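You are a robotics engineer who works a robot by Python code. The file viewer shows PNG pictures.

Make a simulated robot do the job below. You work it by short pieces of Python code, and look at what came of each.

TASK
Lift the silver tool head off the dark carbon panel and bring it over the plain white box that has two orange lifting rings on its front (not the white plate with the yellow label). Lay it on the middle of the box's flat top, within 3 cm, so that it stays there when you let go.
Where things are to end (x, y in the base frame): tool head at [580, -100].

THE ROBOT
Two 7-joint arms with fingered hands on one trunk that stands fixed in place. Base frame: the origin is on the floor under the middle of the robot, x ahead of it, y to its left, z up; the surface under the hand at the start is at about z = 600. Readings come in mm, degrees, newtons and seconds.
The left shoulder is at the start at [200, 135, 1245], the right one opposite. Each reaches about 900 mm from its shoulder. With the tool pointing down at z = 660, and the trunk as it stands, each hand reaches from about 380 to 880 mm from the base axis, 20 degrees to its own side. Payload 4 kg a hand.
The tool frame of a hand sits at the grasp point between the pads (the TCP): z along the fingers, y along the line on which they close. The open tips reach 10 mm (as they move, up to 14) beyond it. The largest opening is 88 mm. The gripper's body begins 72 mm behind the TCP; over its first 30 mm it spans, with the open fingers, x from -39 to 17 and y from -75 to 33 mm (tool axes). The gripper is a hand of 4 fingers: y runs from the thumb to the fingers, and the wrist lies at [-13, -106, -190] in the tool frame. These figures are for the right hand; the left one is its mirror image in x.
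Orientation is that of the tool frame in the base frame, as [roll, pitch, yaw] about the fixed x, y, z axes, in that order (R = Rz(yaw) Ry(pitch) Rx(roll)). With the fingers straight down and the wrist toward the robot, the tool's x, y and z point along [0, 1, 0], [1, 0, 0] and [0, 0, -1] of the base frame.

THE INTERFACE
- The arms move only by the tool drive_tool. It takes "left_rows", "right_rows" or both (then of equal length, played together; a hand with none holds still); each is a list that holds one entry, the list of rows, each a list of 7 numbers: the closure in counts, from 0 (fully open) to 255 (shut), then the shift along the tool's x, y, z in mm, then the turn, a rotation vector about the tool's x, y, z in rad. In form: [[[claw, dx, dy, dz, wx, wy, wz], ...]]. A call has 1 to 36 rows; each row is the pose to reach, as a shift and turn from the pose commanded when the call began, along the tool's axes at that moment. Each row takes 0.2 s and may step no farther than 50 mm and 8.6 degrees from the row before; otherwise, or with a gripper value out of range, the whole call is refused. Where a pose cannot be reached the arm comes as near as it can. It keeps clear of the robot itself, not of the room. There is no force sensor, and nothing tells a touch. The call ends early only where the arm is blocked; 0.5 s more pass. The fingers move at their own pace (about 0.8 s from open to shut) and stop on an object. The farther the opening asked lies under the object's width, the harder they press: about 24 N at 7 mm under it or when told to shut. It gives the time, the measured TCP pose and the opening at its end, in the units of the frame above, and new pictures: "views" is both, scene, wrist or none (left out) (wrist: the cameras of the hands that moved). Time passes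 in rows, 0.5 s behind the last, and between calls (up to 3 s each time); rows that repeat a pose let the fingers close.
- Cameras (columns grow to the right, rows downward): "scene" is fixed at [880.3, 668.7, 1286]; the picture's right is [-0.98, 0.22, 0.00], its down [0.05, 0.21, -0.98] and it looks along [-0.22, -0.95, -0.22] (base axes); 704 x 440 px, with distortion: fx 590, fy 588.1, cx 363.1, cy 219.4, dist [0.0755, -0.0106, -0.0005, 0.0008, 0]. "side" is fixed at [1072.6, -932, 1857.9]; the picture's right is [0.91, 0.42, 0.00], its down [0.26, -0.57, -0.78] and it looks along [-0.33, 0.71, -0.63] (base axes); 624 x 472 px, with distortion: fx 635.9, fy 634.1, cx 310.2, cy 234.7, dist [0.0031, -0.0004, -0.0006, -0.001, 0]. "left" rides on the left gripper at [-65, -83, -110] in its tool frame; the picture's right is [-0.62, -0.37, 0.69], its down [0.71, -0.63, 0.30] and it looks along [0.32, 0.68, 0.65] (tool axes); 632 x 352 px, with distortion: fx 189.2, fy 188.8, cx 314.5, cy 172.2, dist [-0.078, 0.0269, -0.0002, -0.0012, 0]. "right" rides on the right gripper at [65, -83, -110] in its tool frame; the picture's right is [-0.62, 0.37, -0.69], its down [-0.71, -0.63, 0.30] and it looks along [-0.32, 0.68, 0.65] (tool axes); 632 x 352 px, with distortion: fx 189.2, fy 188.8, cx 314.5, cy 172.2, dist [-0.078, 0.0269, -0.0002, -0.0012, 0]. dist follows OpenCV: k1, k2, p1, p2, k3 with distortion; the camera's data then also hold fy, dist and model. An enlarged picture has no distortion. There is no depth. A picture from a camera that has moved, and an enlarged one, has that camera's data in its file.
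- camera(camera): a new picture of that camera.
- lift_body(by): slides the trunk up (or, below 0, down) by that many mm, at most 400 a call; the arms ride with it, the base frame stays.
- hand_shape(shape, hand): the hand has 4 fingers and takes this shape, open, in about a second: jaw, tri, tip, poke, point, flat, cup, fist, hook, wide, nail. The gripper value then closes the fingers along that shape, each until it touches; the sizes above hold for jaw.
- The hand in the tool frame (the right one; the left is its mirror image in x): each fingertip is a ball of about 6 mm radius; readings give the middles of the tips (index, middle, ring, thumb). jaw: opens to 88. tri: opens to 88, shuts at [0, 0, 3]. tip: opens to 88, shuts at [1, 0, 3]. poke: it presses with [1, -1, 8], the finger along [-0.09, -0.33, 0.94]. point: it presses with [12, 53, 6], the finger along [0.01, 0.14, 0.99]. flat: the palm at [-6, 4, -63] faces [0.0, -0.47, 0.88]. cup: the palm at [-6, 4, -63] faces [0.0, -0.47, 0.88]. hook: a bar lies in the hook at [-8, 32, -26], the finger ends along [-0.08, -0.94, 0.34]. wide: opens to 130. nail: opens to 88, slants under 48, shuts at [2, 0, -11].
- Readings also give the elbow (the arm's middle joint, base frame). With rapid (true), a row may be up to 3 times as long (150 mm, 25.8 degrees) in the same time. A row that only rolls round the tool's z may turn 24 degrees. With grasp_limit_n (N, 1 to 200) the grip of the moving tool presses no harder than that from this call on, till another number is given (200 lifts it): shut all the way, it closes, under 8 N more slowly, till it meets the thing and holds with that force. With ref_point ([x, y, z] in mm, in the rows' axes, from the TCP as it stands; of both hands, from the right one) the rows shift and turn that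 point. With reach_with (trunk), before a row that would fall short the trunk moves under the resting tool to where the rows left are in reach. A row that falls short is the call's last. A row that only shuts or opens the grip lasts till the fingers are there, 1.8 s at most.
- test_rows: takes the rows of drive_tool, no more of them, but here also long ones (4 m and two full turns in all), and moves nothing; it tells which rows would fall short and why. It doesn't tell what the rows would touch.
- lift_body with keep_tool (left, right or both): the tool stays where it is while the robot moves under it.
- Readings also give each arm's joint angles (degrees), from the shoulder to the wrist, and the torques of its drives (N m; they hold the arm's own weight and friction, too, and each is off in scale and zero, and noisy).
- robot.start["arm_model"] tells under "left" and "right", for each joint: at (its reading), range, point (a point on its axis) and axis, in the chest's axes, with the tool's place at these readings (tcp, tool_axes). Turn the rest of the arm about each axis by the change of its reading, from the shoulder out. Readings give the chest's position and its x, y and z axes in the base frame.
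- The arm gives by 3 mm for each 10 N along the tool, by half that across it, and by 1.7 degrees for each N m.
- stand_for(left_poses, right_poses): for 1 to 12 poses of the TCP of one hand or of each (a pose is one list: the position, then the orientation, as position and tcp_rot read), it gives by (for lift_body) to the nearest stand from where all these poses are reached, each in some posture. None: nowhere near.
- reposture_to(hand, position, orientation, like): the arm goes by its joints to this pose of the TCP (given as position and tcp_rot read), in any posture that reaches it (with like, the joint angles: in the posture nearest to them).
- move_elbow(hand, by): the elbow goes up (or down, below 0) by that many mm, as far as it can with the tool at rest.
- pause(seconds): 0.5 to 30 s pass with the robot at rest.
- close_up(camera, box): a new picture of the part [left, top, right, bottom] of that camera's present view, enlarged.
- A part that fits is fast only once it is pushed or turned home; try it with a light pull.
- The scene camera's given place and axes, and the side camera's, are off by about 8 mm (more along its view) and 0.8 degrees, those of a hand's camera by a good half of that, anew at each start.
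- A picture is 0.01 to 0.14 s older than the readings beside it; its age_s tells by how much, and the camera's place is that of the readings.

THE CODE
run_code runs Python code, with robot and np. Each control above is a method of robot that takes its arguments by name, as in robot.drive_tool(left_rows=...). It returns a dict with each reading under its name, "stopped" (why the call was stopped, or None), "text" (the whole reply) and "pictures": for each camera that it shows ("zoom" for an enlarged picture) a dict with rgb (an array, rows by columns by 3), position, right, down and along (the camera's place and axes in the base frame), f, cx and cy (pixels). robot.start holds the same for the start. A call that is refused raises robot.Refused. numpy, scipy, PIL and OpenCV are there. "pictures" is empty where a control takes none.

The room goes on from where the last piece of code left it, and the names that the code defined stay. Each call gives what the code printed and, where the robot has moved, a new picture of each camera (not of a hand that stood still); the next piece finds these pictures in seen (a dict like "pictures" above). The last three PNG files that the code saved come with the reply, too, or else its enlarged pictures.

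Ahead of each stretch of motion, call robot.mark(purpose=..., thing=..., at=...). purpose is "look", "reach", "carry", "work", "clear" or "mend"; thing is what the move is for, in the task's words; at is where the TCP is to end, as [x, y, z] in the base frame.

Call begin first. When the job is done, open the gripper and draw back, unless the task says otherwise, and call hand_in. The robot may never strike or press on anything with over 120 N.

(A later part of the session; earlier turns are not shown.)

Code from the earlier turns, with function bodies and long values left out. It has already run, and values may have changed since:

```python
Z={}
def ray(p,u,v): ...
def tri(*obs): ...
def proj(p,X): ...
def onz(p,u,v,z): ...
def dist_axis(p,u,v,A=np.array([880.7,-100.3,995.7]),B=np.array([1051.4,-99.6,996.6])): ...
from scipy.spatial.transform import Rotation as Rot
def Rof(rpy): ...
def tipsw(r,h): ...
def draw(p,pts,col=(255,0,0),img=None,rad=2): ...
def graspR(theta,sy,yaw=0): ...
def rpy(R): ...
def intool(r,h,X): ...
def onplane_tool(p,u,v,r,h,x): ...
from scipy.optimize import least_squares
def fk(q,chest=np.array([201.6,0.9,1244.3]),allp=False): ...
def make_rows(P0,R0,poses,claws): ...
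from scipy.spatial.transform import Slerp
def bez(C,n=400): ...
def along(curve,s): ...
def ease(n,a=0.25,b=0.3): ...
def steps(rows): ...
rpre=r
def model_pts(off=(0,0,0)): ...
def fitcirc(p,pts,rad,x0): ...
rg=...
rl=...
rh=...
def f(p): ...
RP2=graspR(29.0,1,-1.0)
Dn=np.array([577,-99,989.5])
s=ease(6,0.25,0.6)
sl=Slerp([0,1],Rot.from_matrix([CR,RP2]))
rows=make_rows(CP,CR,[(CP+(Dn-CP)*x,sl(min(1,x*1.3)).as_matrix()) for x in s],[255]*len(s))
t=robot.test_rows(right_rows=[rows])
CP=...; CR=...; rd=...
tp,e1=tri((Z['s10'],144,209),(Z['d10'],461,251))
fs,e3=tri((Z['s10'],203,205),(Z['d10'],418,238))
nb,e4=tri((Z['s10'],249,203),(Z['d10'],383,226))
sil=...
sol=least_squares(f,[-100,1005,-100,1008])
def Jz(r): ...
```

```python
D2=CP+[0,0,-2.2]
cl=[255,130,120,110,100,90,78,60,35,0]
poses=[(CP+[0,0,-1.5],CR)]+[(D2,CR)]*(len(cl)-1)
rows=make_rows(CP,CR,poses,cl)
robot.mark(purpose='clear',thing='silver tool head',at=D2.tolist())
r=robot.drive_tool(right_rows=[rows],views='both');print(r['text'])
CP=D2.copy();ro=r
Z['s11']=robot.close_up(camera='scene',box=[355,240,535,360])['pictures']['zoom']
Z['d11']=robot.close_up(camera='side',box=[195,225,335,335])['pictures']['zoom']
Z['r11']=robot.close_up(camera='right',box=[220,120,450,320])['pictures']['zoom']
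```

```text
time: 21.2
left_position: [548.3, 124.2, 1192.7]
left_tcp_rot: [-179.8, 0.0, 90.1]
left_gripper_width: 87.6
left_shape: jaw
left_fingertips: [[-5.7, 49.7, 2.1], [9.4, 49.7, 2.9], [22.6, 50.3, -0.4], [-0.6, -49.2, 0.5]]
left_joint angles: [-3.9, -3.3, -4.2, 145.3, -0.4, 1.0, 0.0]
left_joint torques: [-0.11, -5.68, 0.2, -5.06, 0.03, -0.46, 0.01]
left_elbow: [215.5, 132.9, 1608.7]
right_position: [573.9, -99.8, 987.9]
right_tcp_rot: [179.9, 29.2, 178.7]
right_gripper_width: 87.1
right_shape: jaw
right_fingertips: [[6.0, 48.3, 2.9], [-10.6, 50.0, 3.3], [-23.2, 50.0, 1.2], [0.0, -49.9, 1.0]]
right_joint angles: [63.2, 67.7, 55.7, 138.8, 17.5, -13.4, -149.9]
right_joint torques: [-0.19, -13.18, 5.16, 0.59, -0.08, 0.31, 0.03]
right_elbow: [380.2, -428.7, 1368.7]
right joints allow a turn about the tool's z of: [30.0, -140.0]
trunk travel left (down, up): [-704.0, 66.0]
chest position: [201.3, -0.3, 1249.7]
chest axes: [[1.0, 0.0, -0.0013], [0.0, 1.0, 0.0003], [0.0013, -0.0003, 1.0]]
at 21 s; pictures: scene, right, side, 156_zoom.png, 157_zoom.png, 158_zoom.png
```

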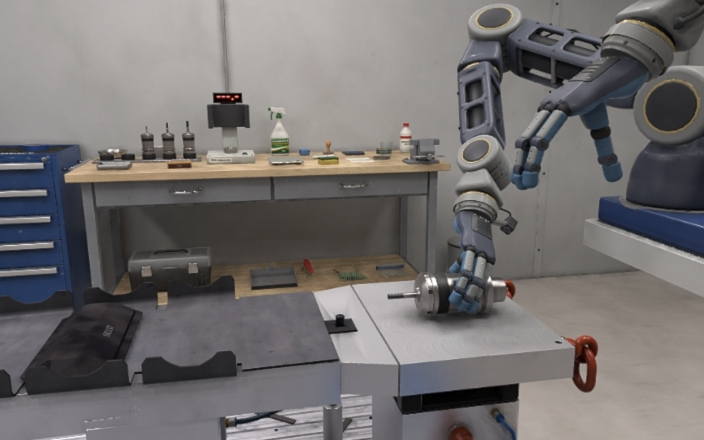

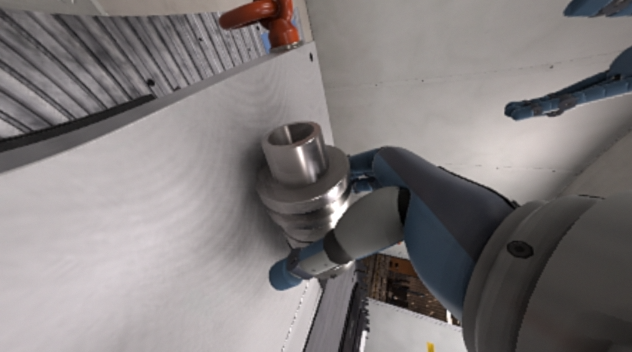

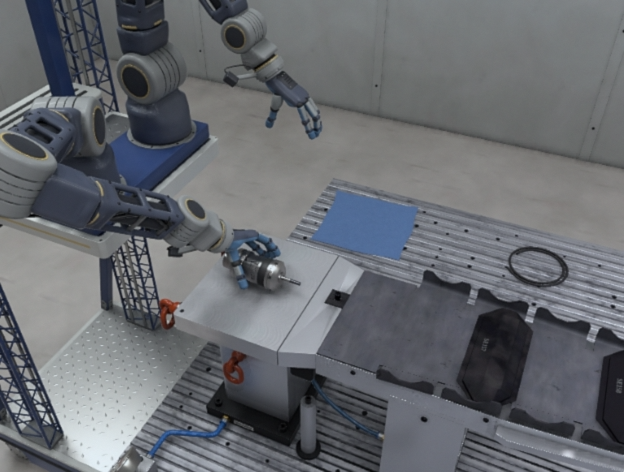

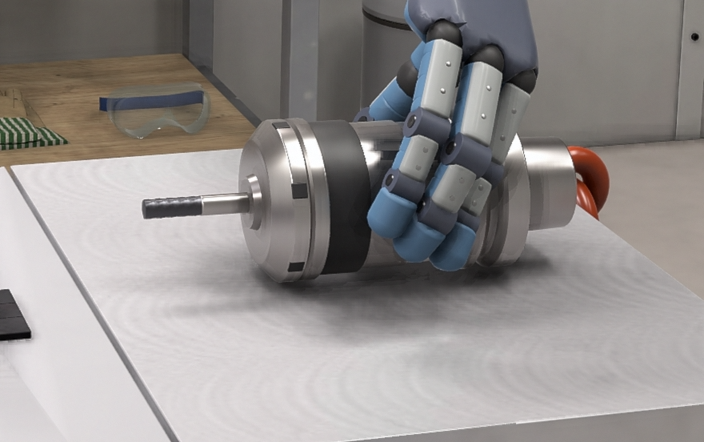

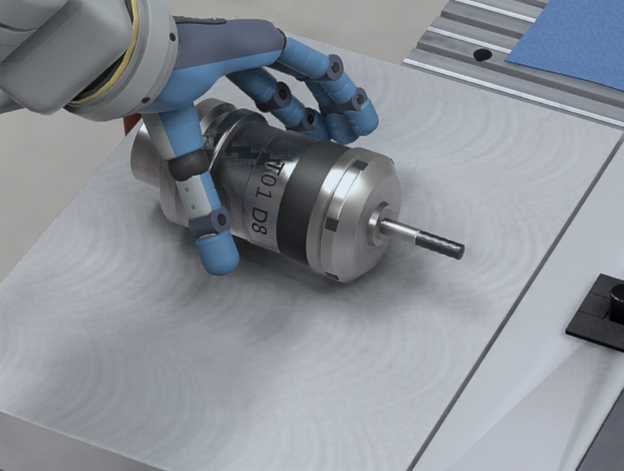

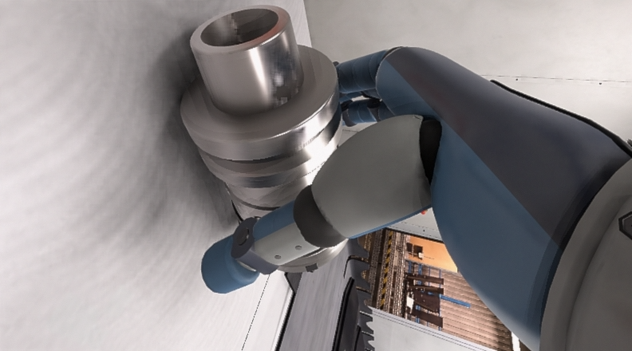

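```python
U=CP+[0,0,135]
s=ease(9,0.45,0.35)
rows=make_rows(CP,CR,[(CP+(U-CP)*x,CR) for x in s],[0]*len(s))
print(steps(rows));t=robot.test_rows(right_rows=[rows]);print(t['text'])
if 'every row is in reach' in t['text']:
    robot.mark(purpose='clear',thing='silver tool head',at=U.tolist())
    r=robot.drive_tool(right_rows=[rows],views='both');print(r['right_position'],r['stopped'],r['right_gripper_width'])
    CP=U.copy()
    Z['s12']=robot.close_up(camera='scene',box=[355,240,535,360])['pictures']['zoom']
    Z['d12']=robot.close_up(camera='side',box=[195,225,335,335])['pictures']['zoom']
```

```text
(np.float64(21.0), np.float64(0.0))
every row is in reach
right fingertips at the last pose, as now bent (base frame): [[573.0, -51.0, 1118.0], [586.0, -49.0, 1125.0], [597.0, -50.0, 1133.0], [575.0, -149.0, 1122.0]]
[575.5, -100.0, 1123.0] None 86.9
at 24 s; pictures: scene, right, side, 162_zoom.png, 163_zoom.png
```

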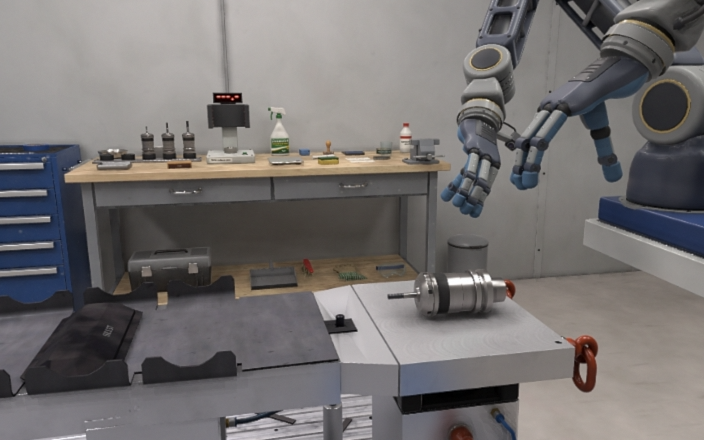

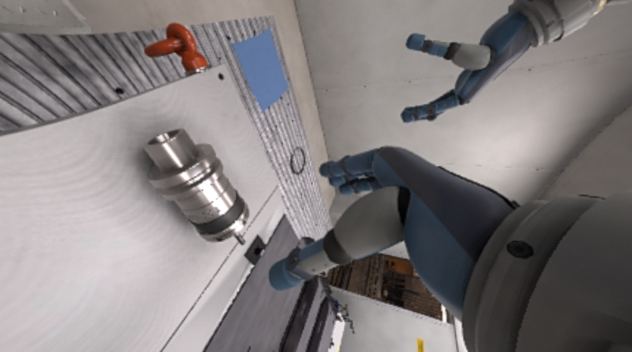

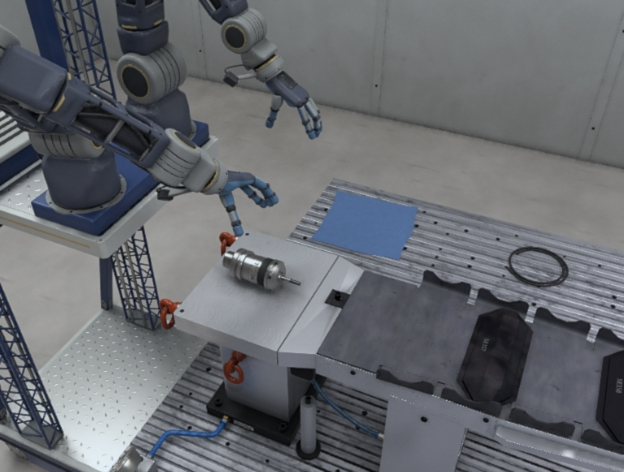

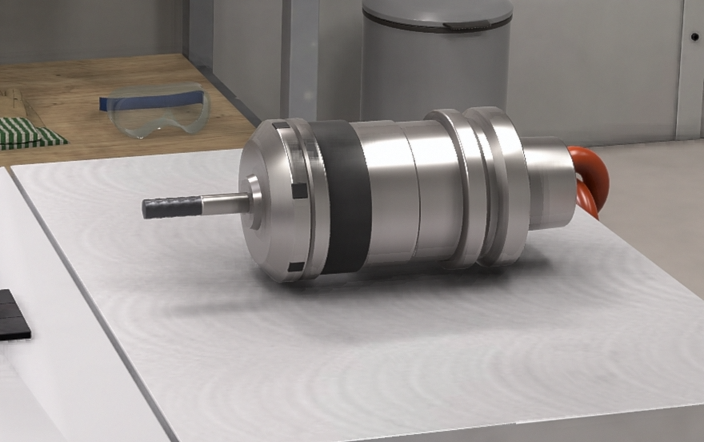

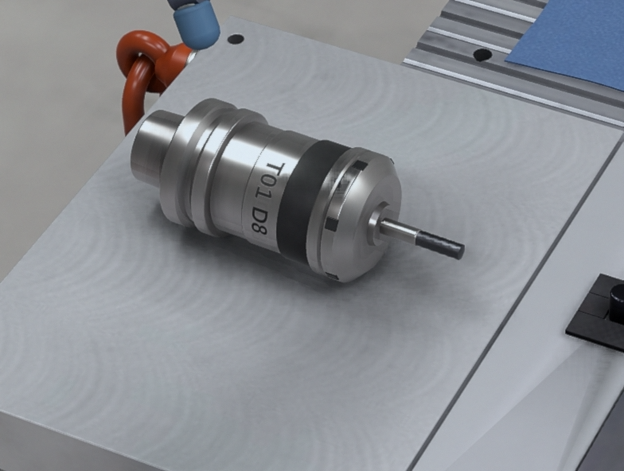

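Request:
hand_in()

```text
Handed in.
```

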